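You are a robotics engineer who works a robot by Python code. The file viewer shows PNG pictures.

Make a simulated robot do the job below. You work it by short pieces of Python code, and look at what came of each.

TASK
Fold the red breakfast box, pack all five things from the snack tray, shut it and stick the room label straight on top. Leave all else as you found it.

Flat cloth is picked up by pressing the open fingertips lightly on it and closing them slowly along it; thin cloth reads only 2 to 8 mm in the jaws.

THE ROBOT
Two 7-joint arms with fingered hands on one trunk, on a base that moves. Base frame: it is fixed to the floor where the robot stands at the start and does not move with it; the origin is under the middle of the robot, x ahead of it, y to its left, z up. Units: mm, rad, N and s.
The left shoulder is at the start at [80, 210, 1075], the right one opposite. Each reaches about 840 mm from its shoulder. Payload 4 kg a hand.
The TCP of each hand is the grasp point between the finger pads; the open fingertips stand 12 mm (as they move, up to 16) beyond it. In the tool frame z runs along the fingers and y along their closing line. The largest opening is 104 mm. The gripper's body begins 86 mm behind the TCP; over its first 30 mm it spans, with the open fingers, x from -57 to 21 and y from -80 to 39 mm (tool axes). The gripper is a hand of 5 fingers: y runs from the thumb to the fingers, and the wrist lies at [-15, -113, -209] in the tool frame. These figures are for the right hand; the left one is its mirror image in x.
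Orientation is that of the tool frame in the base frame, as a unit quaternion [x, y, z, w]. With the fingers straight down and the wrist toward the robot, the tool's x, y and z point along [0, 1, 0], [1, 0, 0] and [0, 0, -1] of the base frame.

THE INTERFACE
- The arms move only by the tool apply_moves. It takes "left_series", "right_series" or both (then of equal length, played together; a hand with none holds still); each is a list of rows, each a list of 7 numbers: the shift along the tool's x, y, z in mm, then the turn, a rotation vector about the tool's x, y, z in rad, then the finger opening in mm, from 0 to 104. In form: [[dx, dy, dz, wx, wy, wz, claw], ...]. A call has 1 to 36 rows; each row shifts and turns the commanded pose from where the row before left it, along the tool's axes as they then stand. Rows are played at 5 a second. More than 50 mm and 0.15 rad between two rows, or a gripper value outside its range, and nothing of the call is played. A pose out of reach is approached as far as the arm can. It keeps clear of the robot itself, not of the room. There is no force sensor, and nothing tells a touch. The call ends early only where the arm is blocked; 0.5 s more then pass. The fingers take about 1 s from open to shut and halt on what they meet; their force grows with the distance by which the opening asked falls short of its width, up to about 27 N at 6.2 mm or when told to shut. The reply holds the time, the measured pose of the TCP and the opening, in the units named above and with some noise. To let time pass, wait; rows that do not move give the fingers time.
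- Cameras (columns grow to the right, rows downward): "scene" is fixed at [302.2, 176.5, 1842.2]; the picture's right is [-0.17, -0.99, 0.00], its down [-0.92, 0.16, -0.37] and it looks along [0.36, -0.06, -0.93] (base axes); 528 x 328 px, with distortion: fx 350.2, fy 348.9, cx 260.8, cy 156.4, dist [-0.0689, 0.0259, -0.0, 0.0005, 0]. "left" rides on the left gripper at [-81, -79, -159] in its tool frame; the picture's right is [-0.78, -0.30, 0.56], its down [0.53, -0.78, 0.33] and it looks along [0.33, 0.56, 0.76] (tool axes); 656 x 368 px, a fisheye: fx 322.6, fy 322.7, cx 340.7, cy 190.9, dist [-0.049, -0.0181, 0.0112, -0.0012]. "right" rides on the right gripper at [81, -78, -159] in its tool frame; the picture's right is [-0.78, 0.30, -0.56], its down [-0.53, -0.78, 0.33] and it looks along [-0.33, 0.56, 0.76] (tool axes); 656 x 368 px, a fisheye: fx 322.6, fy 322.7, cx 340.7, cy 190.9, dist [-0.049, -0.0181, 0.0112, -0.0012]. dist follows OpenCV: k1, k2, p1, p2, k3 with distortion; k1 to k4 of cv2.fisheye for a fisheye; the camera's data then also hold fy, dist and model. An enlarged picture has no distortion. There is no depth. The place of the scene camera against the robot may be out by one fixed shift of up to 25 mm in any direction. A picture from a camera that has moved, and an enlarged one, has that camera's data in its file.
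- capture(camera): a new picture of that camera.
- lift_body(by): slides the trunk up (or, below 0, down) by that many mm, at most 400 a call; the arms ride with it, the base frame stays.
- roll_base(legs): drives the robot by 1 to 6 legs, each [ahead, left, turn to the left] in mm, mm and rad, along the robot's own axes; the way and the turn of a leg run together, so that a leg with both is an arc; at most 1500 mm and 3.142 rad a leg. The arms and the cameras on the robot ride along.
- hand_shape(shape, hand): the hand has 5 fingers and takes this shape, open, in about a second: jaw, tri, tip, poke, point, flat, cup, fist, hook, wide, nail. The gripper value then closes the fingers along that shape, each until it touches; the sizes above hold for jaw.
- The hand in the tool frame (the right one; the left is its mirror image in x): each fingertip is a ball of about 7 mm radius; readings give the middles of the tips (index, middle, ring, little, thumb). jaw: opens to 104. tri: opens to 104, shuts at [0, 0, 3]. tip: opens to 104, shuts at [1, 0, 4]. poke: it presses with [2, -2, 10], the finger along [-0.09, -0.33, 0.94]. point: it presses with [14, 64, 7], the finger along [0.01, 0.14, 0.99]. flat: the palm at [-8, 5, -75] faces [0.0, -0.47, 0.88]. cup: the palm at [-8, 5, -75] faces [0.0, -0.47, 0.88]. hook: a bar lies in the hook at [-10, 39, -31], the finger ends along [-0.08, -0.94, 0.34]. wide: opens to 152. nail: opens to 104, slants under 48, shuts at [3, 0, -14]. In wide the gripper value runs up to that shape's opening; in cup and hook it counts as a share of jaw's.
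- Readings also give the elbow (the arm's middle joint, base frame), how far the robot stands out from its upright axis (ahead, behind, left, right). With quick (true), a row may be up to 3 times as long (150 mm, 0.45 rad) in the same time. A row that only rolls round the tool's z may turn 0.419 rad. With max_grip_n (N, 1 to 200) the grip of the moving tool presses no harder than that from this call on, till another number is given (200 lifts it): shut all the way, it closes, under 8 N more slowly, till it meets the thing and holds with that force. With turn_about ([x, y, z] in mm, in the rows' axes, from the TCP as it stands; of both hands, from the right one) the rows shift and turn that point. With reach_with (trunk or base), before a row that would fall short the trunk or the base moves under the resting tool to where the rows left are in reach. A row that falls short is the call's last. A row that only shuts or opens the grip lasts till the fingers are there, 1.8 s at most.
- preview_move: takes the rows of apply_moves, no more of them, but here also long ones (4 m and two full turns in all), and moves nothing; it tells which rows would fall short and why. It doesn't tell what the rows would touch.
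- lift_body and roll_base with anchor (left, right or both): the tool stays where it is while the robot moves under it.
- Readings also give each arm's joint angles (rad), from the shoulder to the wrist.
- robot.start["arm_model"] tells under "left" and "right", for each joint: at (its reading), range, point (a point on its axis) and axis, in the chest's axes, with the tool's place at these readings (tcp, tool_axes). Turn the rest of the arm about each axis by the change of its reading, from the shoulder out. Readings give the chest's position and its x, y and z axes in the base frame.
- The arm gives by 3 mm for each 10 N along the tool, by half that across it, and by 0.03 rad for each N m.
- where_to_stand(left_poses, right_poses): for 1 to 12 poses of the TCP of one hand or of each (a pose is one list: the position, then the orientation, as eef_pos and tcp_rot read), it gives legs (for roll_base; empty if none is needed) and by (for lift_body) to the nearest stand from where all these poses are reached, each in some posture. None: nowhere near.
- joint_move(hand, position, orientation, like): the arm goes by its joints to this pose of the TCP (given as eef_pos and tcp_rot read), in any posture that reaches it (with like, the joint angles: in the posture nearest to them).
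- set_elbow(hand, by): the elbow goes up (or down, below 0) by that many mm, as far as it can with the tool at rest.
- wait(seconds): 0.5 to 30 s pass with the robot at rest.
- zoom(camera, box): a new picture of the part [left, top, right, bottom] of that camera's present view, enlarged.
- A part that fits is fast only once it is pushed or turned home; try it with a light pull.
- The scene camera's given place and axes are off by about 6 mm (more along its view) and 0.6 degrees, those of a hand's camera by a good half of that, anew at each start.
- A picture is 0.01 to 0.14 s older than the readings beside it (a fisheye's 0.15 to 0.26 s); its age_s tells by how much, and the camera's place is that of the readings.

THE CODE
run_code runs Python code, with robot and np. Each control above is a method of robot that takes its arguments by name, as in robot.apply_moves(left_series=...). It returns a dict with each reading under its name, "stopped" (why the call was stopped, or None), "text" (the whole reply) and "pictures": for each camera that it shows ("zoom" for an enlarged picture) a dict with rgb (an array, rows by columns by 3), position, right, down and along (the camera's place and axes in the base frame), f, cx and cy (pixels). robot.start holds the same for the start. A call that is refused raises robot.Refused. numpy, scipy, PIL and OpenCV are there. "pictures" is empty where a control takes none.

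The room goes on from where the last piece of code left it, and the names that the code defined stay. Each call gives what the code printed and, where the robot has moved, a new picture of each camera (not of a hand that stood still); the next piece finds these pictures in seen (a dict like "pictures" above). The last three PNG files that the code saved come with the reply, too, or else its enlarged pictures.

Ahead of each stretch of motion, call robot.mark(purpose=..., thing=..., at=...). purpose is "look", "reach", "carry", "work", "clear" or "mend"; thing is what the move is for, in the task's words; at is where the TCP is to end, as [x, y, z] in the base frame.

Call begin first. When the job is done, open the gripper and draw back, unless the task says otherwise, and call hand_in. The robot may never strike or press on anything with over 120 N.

Request:
begin()

```text
The code runs in /workdir/runs/start0.
time_s: 0.0
left_eef_pos: [438.0, 408.0, 996.1]
left_tcp_rot: [0.707, 0.707, -0.001, 0.0]
left_finger_gap: 103.6
left_shape: jaw
left_fingertips: [[-5.5, 58.3, 3.0], [11.8, 58.6, 4.6], [27.5, 59.2, 0.1], [42.4, 57.0, -19.0], [-1.2, -58.6, 1.6]]
left_joint angles: [1.094, 1.15, -0.454, 1.773, 0.981, -2.012, 0.045]
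left_elbow: [195.2, 451.4, 937.4]
right_eef_pos: [511.7, -412.9, 967.7]
right_tcp_rot: [0.707, 0.707, -0.001, 0.0]
right_finger_gap: 103.4
right_shape: jaw
right_fingertips: [[5.3, 57.7, 2.6], [-11.3, 59.2, 4.2], [-28.2, 58.9, 0.6], [-43.0, 56.9, -18.9], [-0.5, -59.0, 1.9]]
right_joint angles: [0.963, 1.134, -0.504, 1.566, 0.831, -1.838, -0.033]
right_elbow: [223.2, -435.2, 931.5]
trunk travel left (down, up): [-450.0, 390.0]
robot x, y, heading: [-1.9, 1.3, 0.001]
stands out: [588.0, 270.0, 518.0, 497.0]
chest position: [2.0, 0.4, 1074.6]
chest axes: [[1.0, 0.0, -0.0024], [0.0, 1.0, 0.0], [0.0024, 0.0, 1.0]]
at 0 s; pictures: scene, right, left
```

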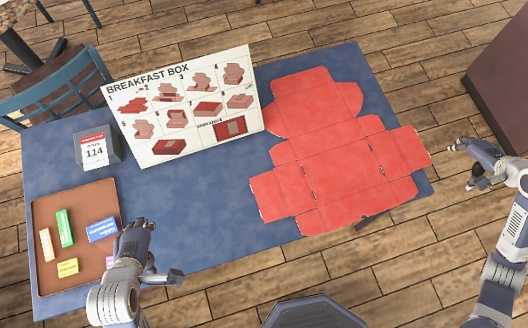

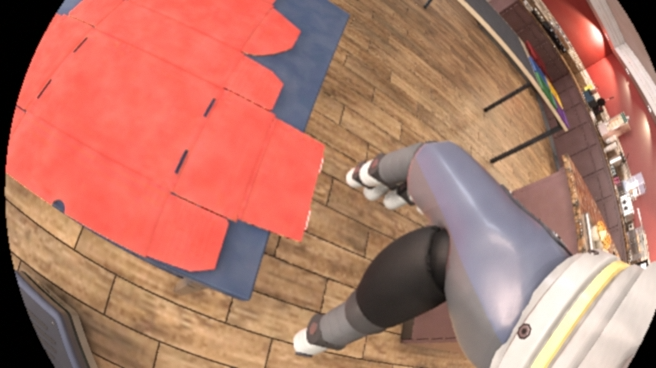

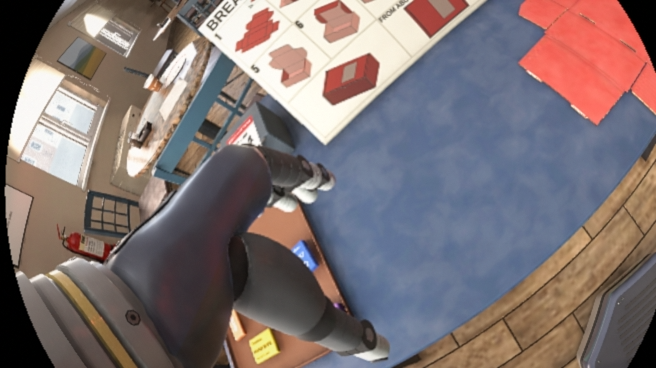

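```python
from PIL import Image
import cv2, os
print(robot.start.keys())
print(robot.start['arm_model'])
def save(p,name,scale=1):
    im=Image.fromarray(np.asarray(p['rgb']).astype(np.uint8))
    if scale!=1: im=im.resize((int(im.width*scale),int(im.height*scale)),Image.LANCZOS)
    im.save(name)
for k,p in robot.start['pictures'].items():
    print(k,{a:b for a,b in p.items() if a!='rgb'})
z=robot.zoom(camera='scene',box=[95,35,275,175])
print(z['text'])
p=z['pictures']['zoom']; print(p['rgb'].shape,{a:b for a,b in p.items() if a!='rgb'})
save(p,'card.png')
z=robot.zoom(camera='scene',box=[235,55,445,245]);save(z['pictures']['zoom'],'blank.png')
z=robot.zoom(camera='scene',box=[15,110,175,310]);save(z['pictures']['zoom'],'tray.png')
```

```text
dict_keys(['stopped', 'text', 'time_s', 'left_eef_pos', 'left_tcp_rot', 'left_finger_gap', 'left_shape', 'left_fingertips', 'left_joint angles', 'left_elbow', 'right_eef_pos', 'right_tcp_rot', 'right_finger_gap', 'right_shape', 'right_fingertips', 'right_joint angles', 'right_elbow', 'trunk travel left (down, up)', 'robot x, y, heading', 'stands out', 'chest position', 'chest axes', 'pictures', 'arm_model'])
{'left': {'at': [1.09397, 1.15052, -0.45466, 1.77325, 0.9814, -2.01271, 0.0459], 'range': [[-1.8675, 1.8675], [-1.15192, 2.16421], [-2.56563, 2.56563], [0.03491, 2.56563], [-2.86234, 2.86234], [-2.00713, 2.00713], [-3.00197, 3.00197]], 'point': [[77.3, 210.0, 70.3], [77.5, 210.0, 0.3], [115.3, 283.0, -36.3], [192.3, 450.8, -138.2], [226.1, 430.4, -48.4], [320.0, 422.0, 132.4], [362.4, 422.0, 76.7]], 'axis': [[-0.0024, 0.0, 1.0], [0.8885, -0.4589, 0.0021], [-0.4199, -0.8112, 0.407], [0.717, -0.5715, -0.3992], [-0.4606, 0.0415, -0.8866], [-0.0365, -0.9989, -0.0278], [-0.6047, -0.0001, 0.7965]], 'slides': [False, False, False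, False, False, False, False], 'tcp': [434.3, 407.0, -76.4], 'tool_axes': [[0.0, 1.0, 0.0001], [1.0, 0.0, 0.0036], [0.0036, 0.0001, -1.0]]}, 'right': {'at': [0.96307, 1.13394, -0.50388, 1.56504, 0.8306, -1.83766, -0.03316], 'range': [[-1.8675, 1.8675], [-1.15192, 2.16421], [-2.56563, 2.56563], [0.03491, 2.56563], [-2.86234, 2.86234], [-2.00713, 2.00713], [-3.00197, 3.00197]], 'point': [[77.3, -210.0, 70.3], [77.5, -210.0, 0.3], [124.1, -277.0, -37.7], [220.9, -432.6, -142.2], [269.0, -420.9, -57.6], [393.3, -427.6, 104.1], [435.5, -427.6, 48.3]], 'axis': [[0.0024, 0.0, -1.0], [-0.821, -0.571, -0.002], [0.5183, -0.7438, -0.4219], [-0.6034, -0.6678, 0.436], [0.609, -0.0328, 0.7925], [-0.0268, -0.9994, -0.0208], [0.6041, 0.0004, -0.7969]], 'slides': [False, False, False, False, False, False, False], 'tcp': [507.3, -412.5, -104.8], 'tool_axes': [[0.0003, 1.0, 0.0008], [1.0, -0.0003, 0.0029], [0.0029, 0.0008, -1.0]]}}
scene {'position': array([ 302.2,  176.5, 1842.2]), 'right': array([-0.1692, -0.9856,  0.    ]), 'down': array([-0.917 ,  0.1575, -0.3664]), 'along': array([ 0.3612, -0.062 , -0.9304]), 'f': 350.2, 'cx': 260.8, 'cy': 156.4, 'fy': 348.9, 'dist': array([-0.0689,  0.0259, -0.    ,  0.0005,  0.    ]), 'model': 'radial', 'age_s': 0.073}
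right {'position': array([ 433.7, -331.4, 1126.9]), 'right': array([ 0.297 , -0.7767,  0.5555]), 'down': array([-0.7776, -0.5343, -0.3314]), 'along': array([ 0.5542, -0.3335, -0.7627]), 'f': 322.6, 'cx': 340.7, 'cy': 190.9, 'fy': 322.7, 'dist': array([-0.049 , -0.0181,  0.0112, -0.0012]), 'model': 'fisheye', 'age_s': 0.168}
left {'position': array([ 360.3,  326.4, 1154.7]), 'right': array([-0.2973, -0.7765, -0.5555]), 'down': array([-0.7768,  0.5351, -0.3322]), 'along': array([ 0.5552,  0.3328, -0.7623]), 'f': 322.6, 'cx': 340.7, 'cy': 190.9, 'fy': 322.7, 'dist': array([-0.049 , -0.0181,  0.0112, -0.0012]), 'model': 'fisheye', 'age_s': 0.209}
2.29 times; it has an f, cx and cy of its own
(328, 528, 3) {'position': array([ 302.2,  176.5, 1842.2]), 'right': array([-0.1692, -0.9856,  0.    ]), 'down': array([-0.917 ,  0.1575, -0.3664]), 'along': array([ 0.3612, -0.062 , -0.9304]), 'f': 801.1, 'cx': 441.5, 'cy': 284.9, 'age_s': 0.073}
at 0 s; pictures: card.png, blank.png, tray.png
```

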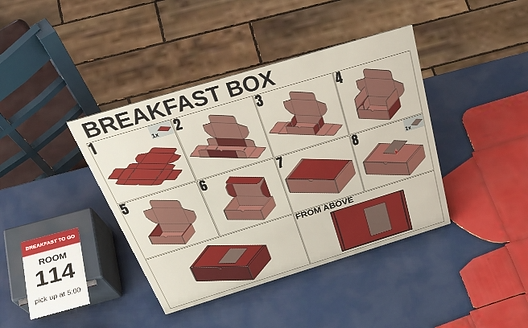

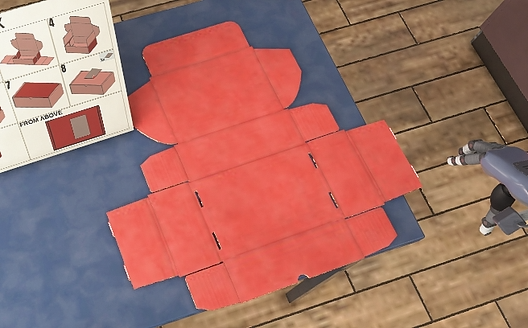

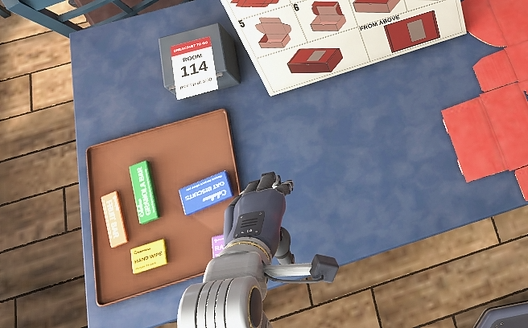

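```python
def zm(cam,box,name,scale=2):
    z=robot.zoom(camera=cam,box=box);p=z['pictures']['zoom'];save(p,name,scale);return p
a=zm('scene',[105,72,193,127],'c1.png')
b=zm('scene',[175,55,263,110],'c2.png')
c=zm('scene',[125,110,260,170],'c3.png')
```

```text
at 0 s; pictures: c1.png, c2.png, c3.png
```

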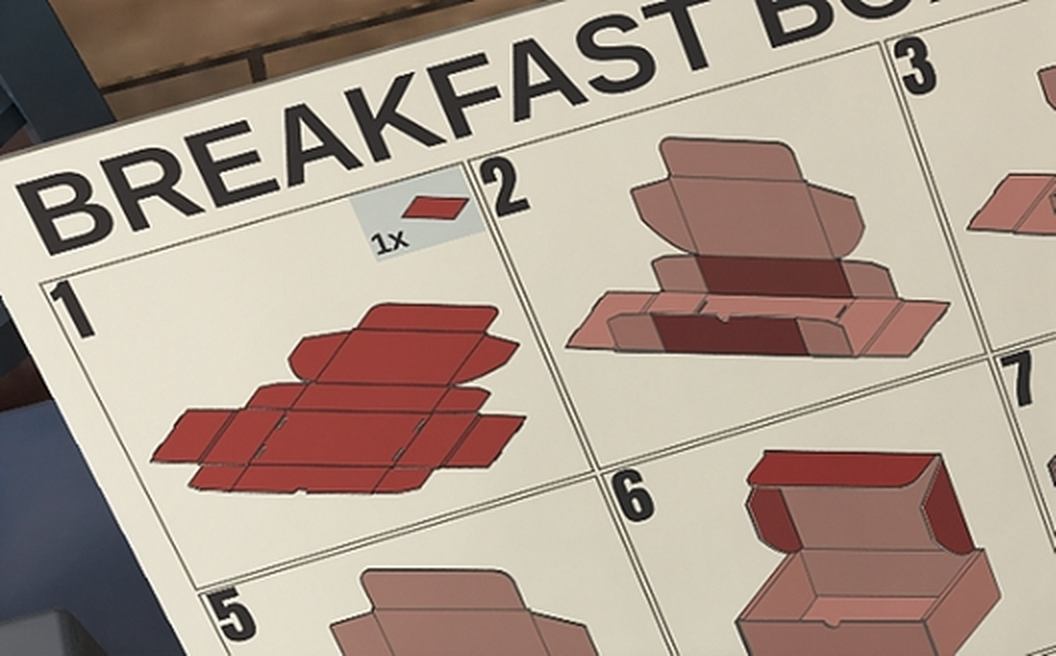

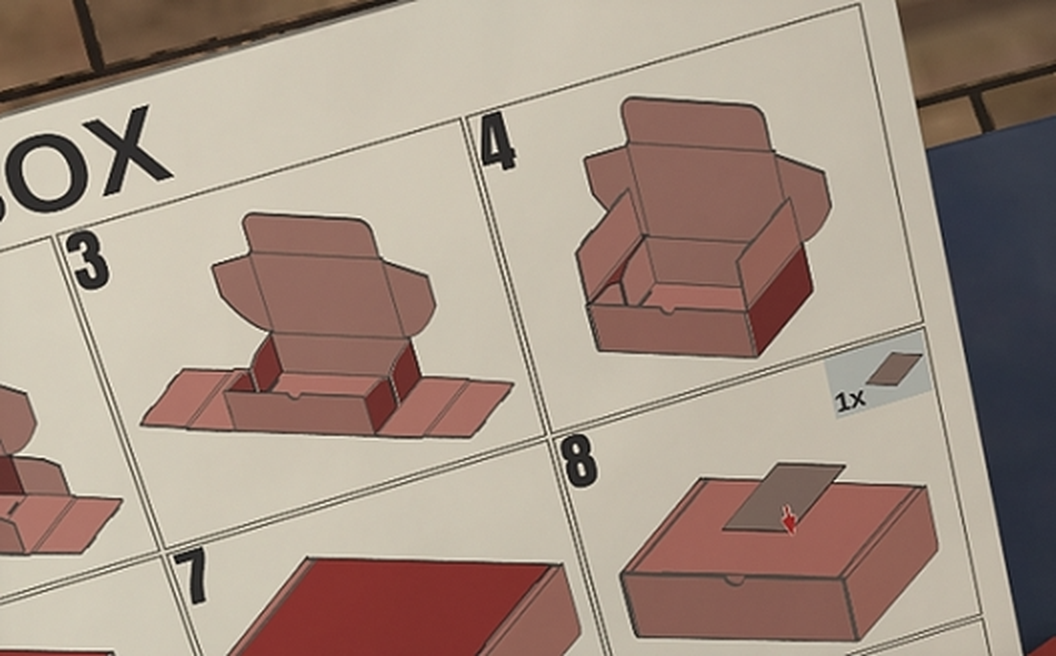

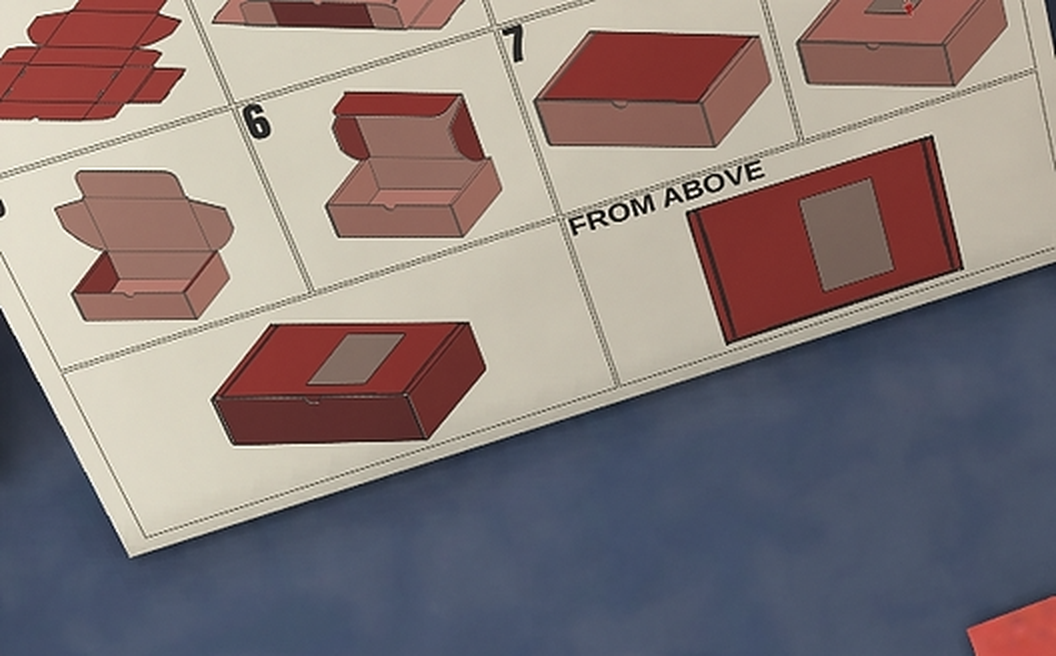

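```python
from scipy.spatial.transform import Rotation as Rot
from scipy.optimize import least_squares
def ray(p,u,v):
    fx=p['f'];fy=p.get('fy',fx)
    K=np.array([[fx,0,p['cx']],[0,fy,p['cy']],[0,0,1.]])
    pt=np.array([[[u,v]]],float)
    if p.get('model')=='fisheye':
        x=(u-p['cx'])/fx;y=(v-p['cy'])/fy; td=np.hypot(x,y); k=p['dist']; t=td
        for _ in range(30):
            t=td/(1+k[0]*t**2+k[1]*t**4+k[2]*t**6+k[3]*t**8)
        d=np.array([np.sin(t)*x/max(td,1e-9),np.sin(t)*y/max(td,1e-9),np.cos(t)])
    elif 'dist' in p:
        x,y=cv2.undistortPoints(pt,K,np.array(p['dist'],float))[0,0]; d=np.array([x,y,1])
    else:
        d=np.array([(u-p['cx'])/fx,(v-p['cy'])/fy,1])
    w=d[0]*np.array(p['right'])+d[1]*np.array(p['down'])+d[2]*np.array(p['along'])
    return np.array(p['position'],float),w/np.linalg.norm(w)
def onz(p,u,v,z):
    o,d=ray(p,u,v);return o+d*(z-o[2])/d[2]
def proj(p,P):
    P=np.atleast_2d(np.array(P,float))-np.array(p['position'])
    M=np.array([p['right'],p['down'],p['along']]).T
    c=np.linalg.solve(M,P.T).T
    fx=p['f'];fy=p.get('fy',fx)
    if p.get('model')=='fisheye':
        r=np.hypot(c[:,0],c[:,1]);t=np.arctan2(r,c[:,2]);k=p['dist']
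        td=t*(1+k[0]*t**2+k[1]*t**4+k[2]*t**6+k[3]*t**8)
        x=c[:,0]/np.maximum(r,1e-9)*td;y=c[:,1]/np.maximum(r,1e-9)*td
    else:
        x=c[:,0]/c[:,2];y=c[:,1]/c[:,2]
        if 'dist' in p:
            k1,k2,p1,p2,k3=p['dist'];r2=x*x+y*y;s=1+k1*r2+k2*r2**2+k3*r2**3
            x,y=x*s+2*p1*x*y+p2*(r2+2*x*x),y*s+p1*(r2+2*y*y)+2*p2*x*y
    return np.c_[fx*x+p['cx'],fy*y+p['cy']]
def tri(obs):
    A=np.zeros((3,3));b=np.zeros(3);rs=[]
    for p,u,v in obs:
        o,d=ray(p,u,v);M=np.eye(3)-np.outer(d,d);A+=M;b+=M@o;rs.append((o,M))
    X=np.linalg.solve(A,b)
    return X,[round(float(np.linalg.norm(M@(X-o))),1) for o,M in rs]
S0=robot.start['pictures']
zs1=zm('scene',[240,115,440,240],'s1.png')
zr1=zm('right',[0,0,340,310],'r1.png')
zl1=zm('left',[480,0,656,150],'l1.png')
for p in (zs1,zr1,zl1): print(p['rgb'].shape,{a:b for a,b in p.items() if a!='rgb'})
```

```text
(328, 528, 3) {'position': array([ 302.2,  176.5, 1842.2]), 'right': array([-0.1692, -0.9856,  0.    ]), 'down': array([-0.917 ,  0.1575, -0.3664]), 'along': array([ 0.3612, -0.062 , -0.9304]), 'f': 899.3, 'cx': 56.2, 'cy': 108.6, 'age_s': 0.073}
(656, 656, 3) {'position': array([ 433.7, -331.4, 1126.9]), 'right': array([ 0.297 , -0.7767,  0.5555]), 'down': array([-0.7776, -0.5343, -0.3314]), 'along': array([ 0.5542, -0.3335, -0.7627]), 'f': 152.9, 'cx': 327.8, 'cy': 327.8, 'age_s': 0.168}
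(656, 656, 3) {'position': array([ 360.3,  326.4, 1154.7]), 'right': array([-0.2973, -0.7765, -0.5555]), 'down': array([-0.7768,  0.5351, -0.3322]), 'along': array([ 0.5552,  0.3328, -0.7623]), 'f': 326.8, 'cx': -45.1, 'cy': 700.8, 'age_s': 0.209}
at 0 s; pictures: s1.png, r1.png, l1.png
```

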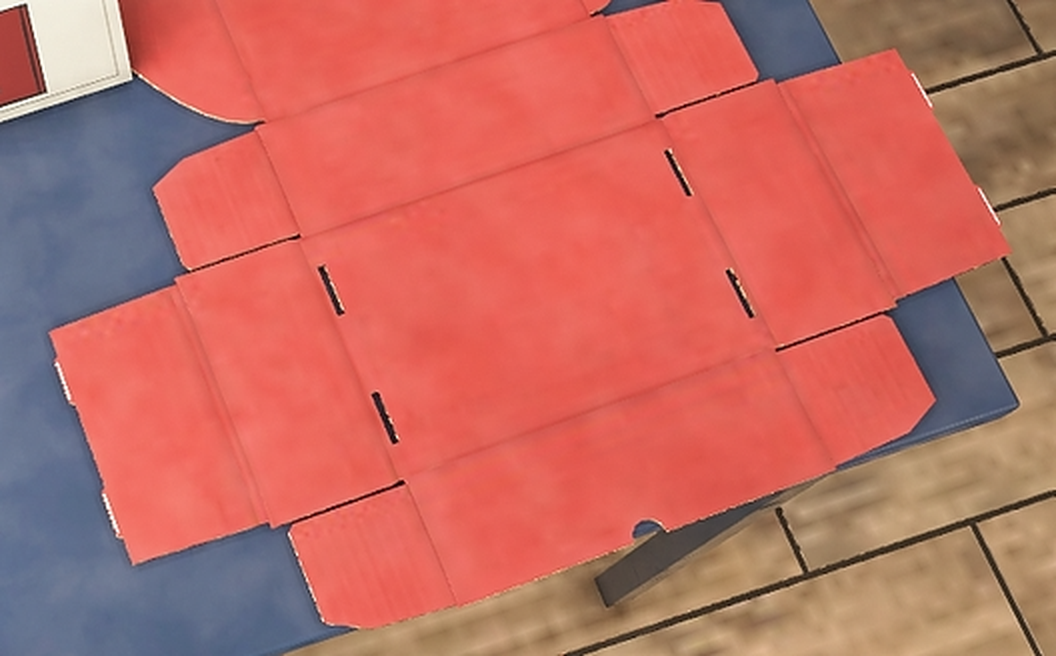

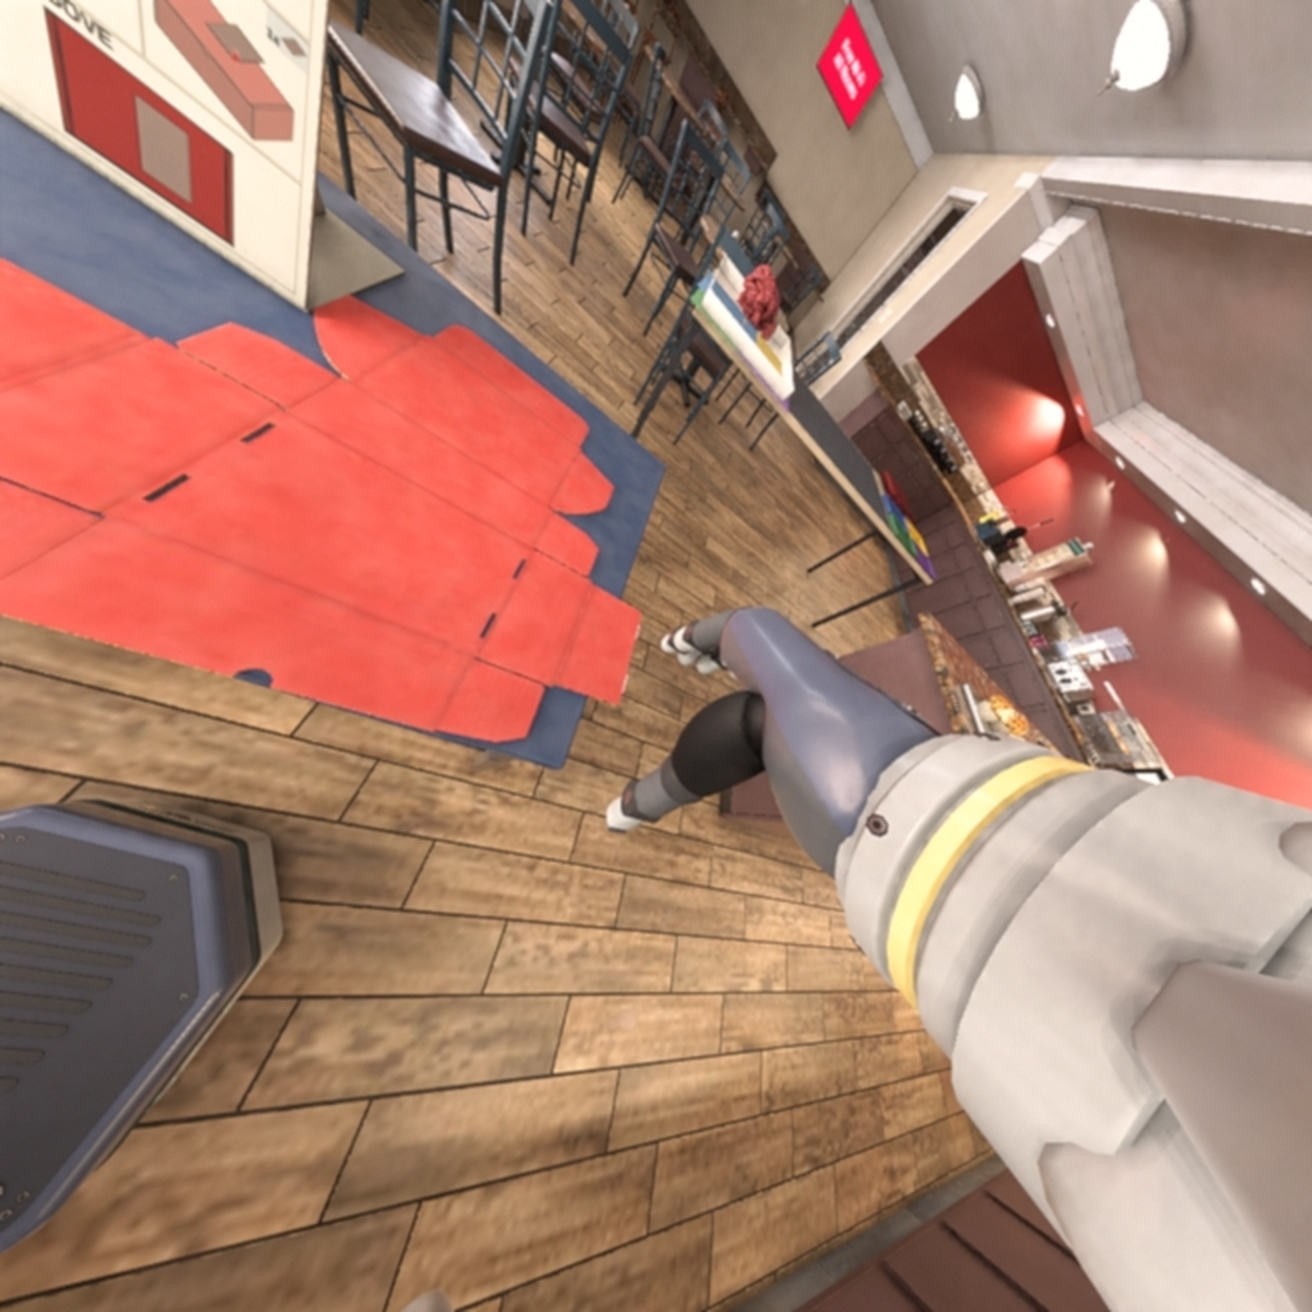

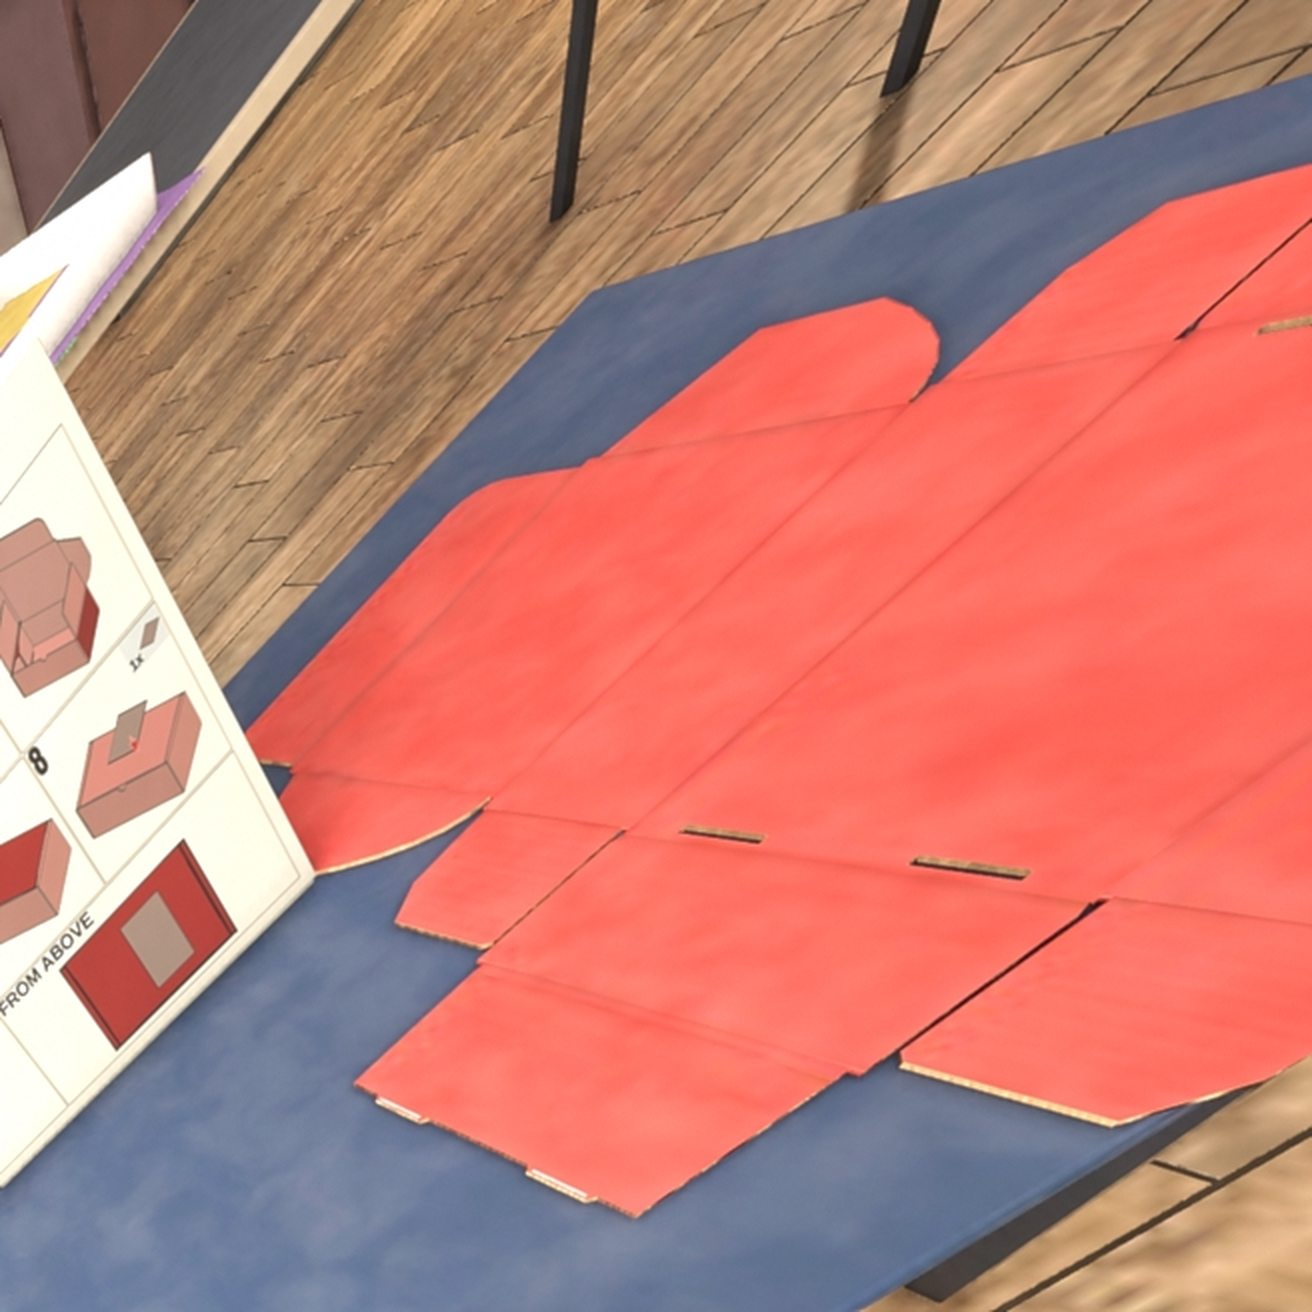

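```python
def h(U,V,s=2): return ((U+.5)/s-.5,(V+.5)/s-.5)
pts={'sLf':[(332,289.5),(257.5,433),(723,834.5)],
'sLn':[(386,417.5),(167,488.5),(969,868)],
'sRf':[(679.5,172.5),(519,569.5),None],
'sRn':[(741,293),(488,625.5),None],
'FL':[(299,237),(285,408),(625,831)],
'NL':[(403,483),(103,515),(1103,902)],
'NR':[(777,349),(476,658),None],
'FR':[(658,117),(536,550),(1180,337)],
'tblNR':[(1018,404),(560,766),None],
'tblFR':[None,(665,466),(590,293)],
'Lin_f':[(50,331),None,(355,1084)],
'Lin_n':[(133,564),None,(638,1215)],
'Rin_f':[(893,49),(640,612),None],
'Rin_n':[(1011,252),(620,704),None],
}
for k,v in pts.items():
    obs=[(p,*h(*q)) for p,q in zip((zs1,zr1,zl1),v) if q]
    X,r=tri(obs); 
    s=''
    if v[1] and v[2]:
        X2,r2=tri([(zr1,*h(*v[1])),(zl1,*h(*v[2]))]); s=f'hands: {X2.round(1)} {r2}'
    print(k,X.round(1),r,s)
```

```text
sLf [642.5 -26.8 775. ] [5.7, 2.0, 4.5] hands: [640.3 -30.5 776.1] [0.3, 0.3]
sLn [555.7 -41.2 775.1] [5.4, 2.0, 4.2] hands: [553.8 -44.7 776. ] [0.5, 0.5]
sRf [ 690.4 -265.3  760.3] [0.5, 0.5] 
sRn [ 601.9 -279.8  760.2] [2.0, 2.0] 
FL [681.8 -14.7 774.9] [6.0, 2.2, 5.0] hands: [680.1 -19.  776.3] [0.9, 0.9]
NL [514.9 -42.1 775.2] [5.0, 2.0, 4.8] hands: [513.4 -45.6 776. ] [1.9, 1.9]
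NR [ 561.8 -291.2  760.3] [2.3, 2.3] 
FR [ 723.1 -264.   775.1] [7.5, 3.8, 4.8] hands: [ 720.6 -267.8  776.9] [0.8, 0.8]
tblNR [ 500.9 -429.5  758.6] [3.9, 3.9] 
tblFR [1121.  -347.1  774.5] [2.4, 2.4] hands: [1121.  -347.1  774.5] [2.4, 2.4]
Lin_f [643.6 154.2 780.1] [4.0, 4.0] 
Lin_n [491.9 130.4 785.3] [3.4, 3.4] 
Rin_f [ 757.1 -437.4  754.9] [2.0, 2.0] 
Rin_n [ 609.3 -475.2  735.5] [1.2, 1.2]
at 0 s; pictures: none, as the robot has not moved
```

```python
zs2=zm('scene',[255,58,375,145],'s2.png')
zr2=zm('right',[130,0,330,130],'r2.png')
zr3=zm('right',[130,110,340,300],'r3.png')
for p in (zs2,zr2,zr3): print(p['rgb'].shape,{a:b for a,b in p.items() if a in('f','cx','cy')})
```

```text
(328, 528, 3) {'f': 1299.2, 'cx': 60.4, 'cy': 370.9}
(656, 656, 3) {'f': 688.4, 'cx': 678.9, 'cy': 701.2}
(656, 656, 3) {'f': 779.3, 'cx': 657.6, 'cy': 280.1}
at 0 s; pictures: s2.png, r2.png, r3.png
```

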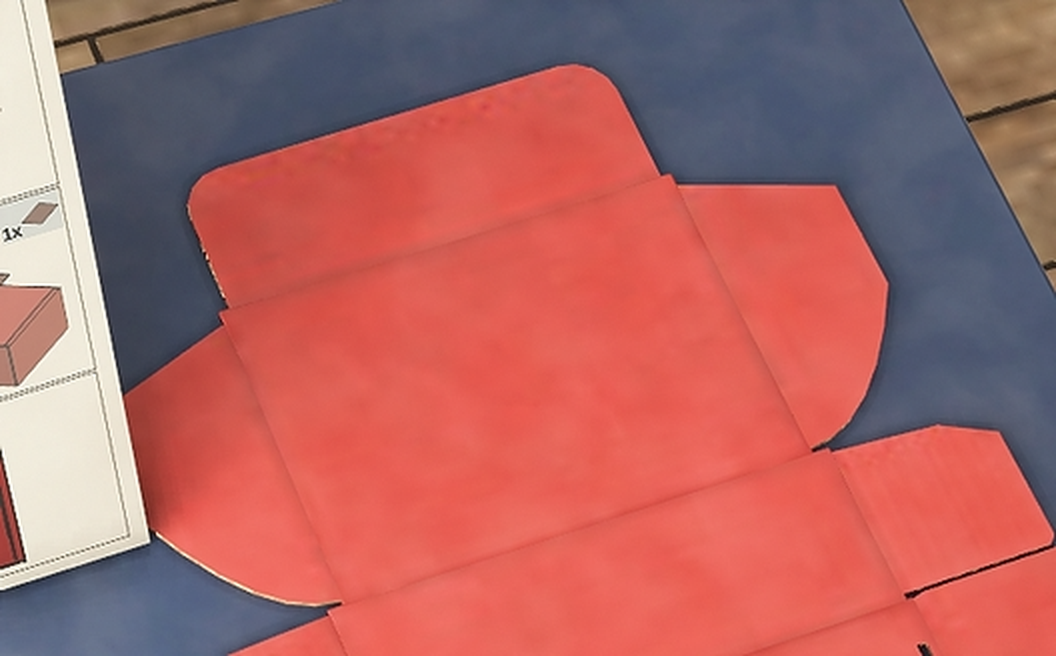

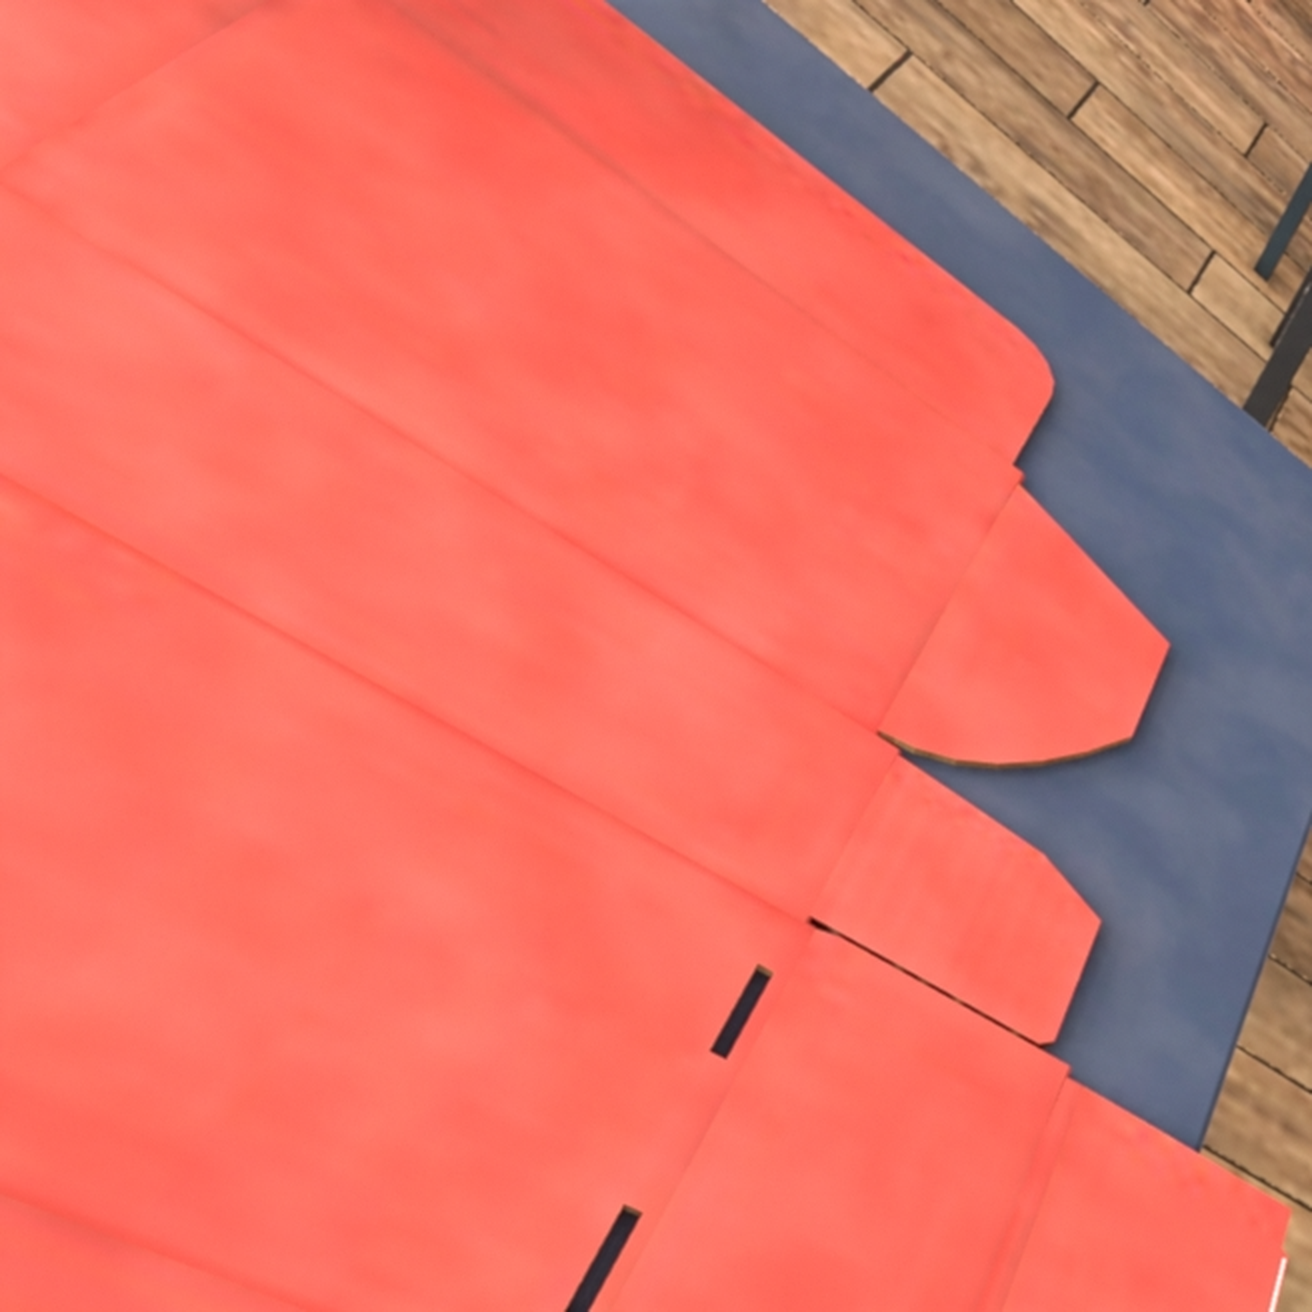

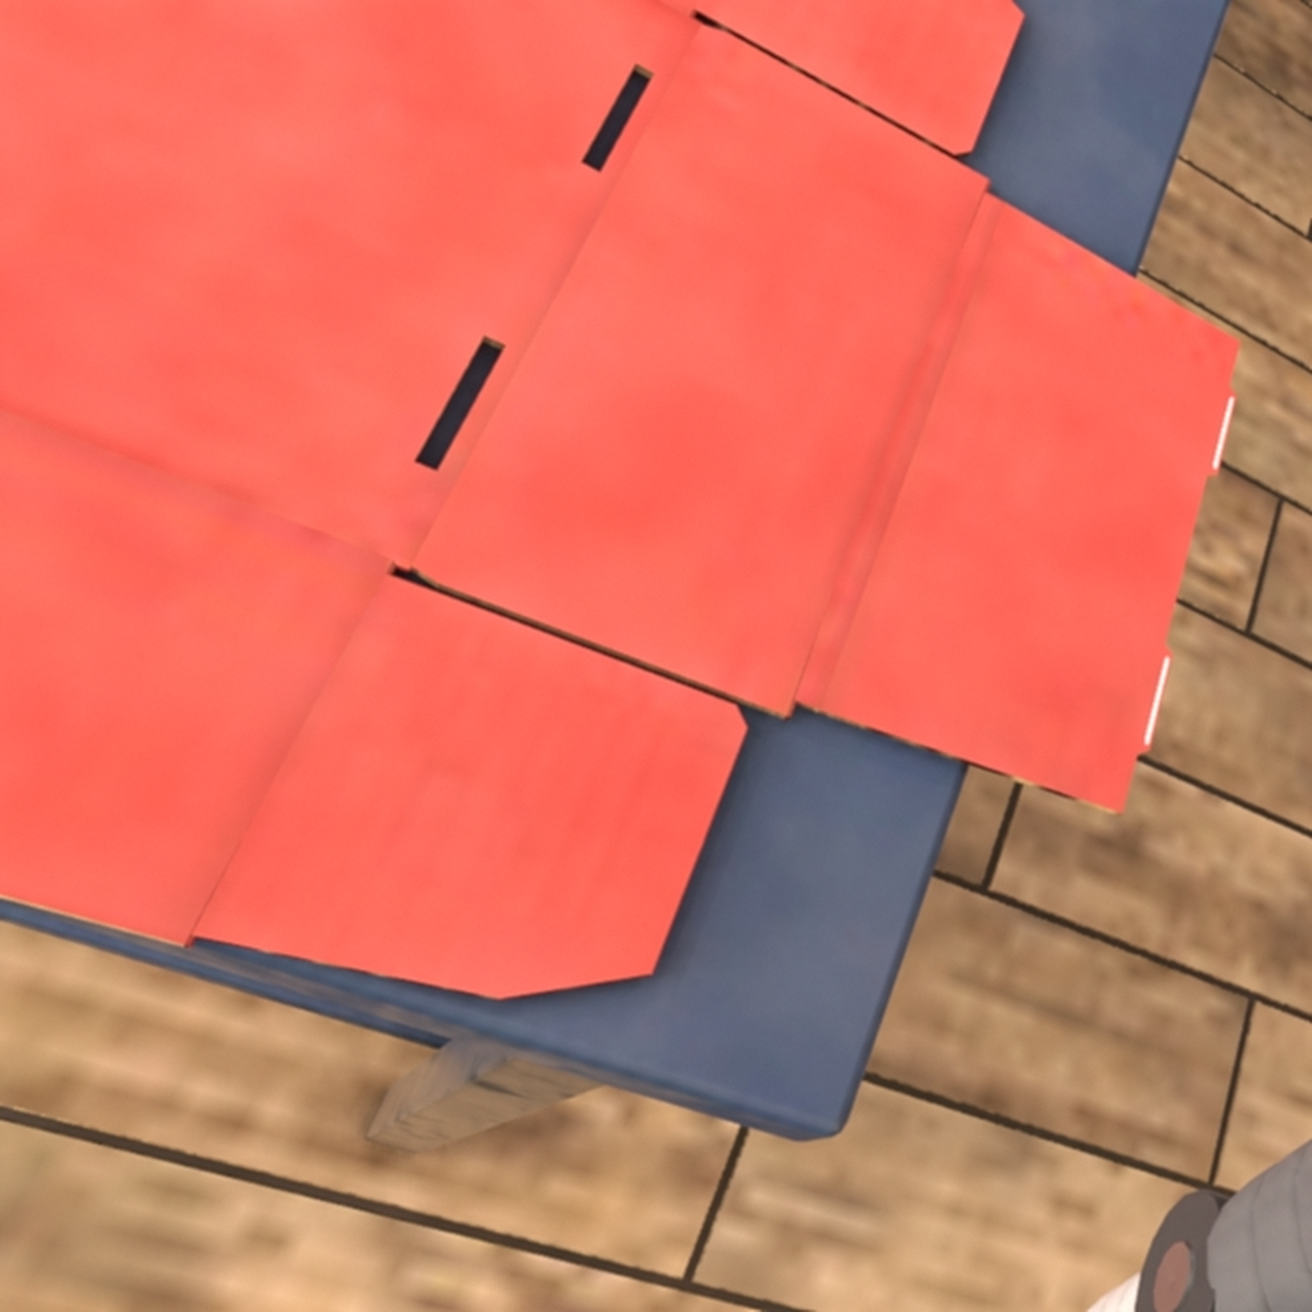

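```python
zr4=zm('right',[10,0,130,130],'r4.png')
zl2=zm('left',[190,80,310,200],'l2.png')
zs3=zm('scene',[55,115,143,175],'s3.png')
for p in (zr4,zl2,zs3): print(p['rgb'].shape,{a:b for a,b in p.items() if a in('f','cx','cy')})
```

```text
(656, 656, 3) {'f': 343.2, 'cx': 735.9, 'cy': 735.9}
(656, 656, 3) {'f': 1474.2, 'cx': 796.8, 'cy': 598.2}
(328, 528, 3) {'f': 1866.2, 'cx': 1141.9, 'cy': 226.7}
at 0 s; pictures: r4.png, l2.png, s3.png
```

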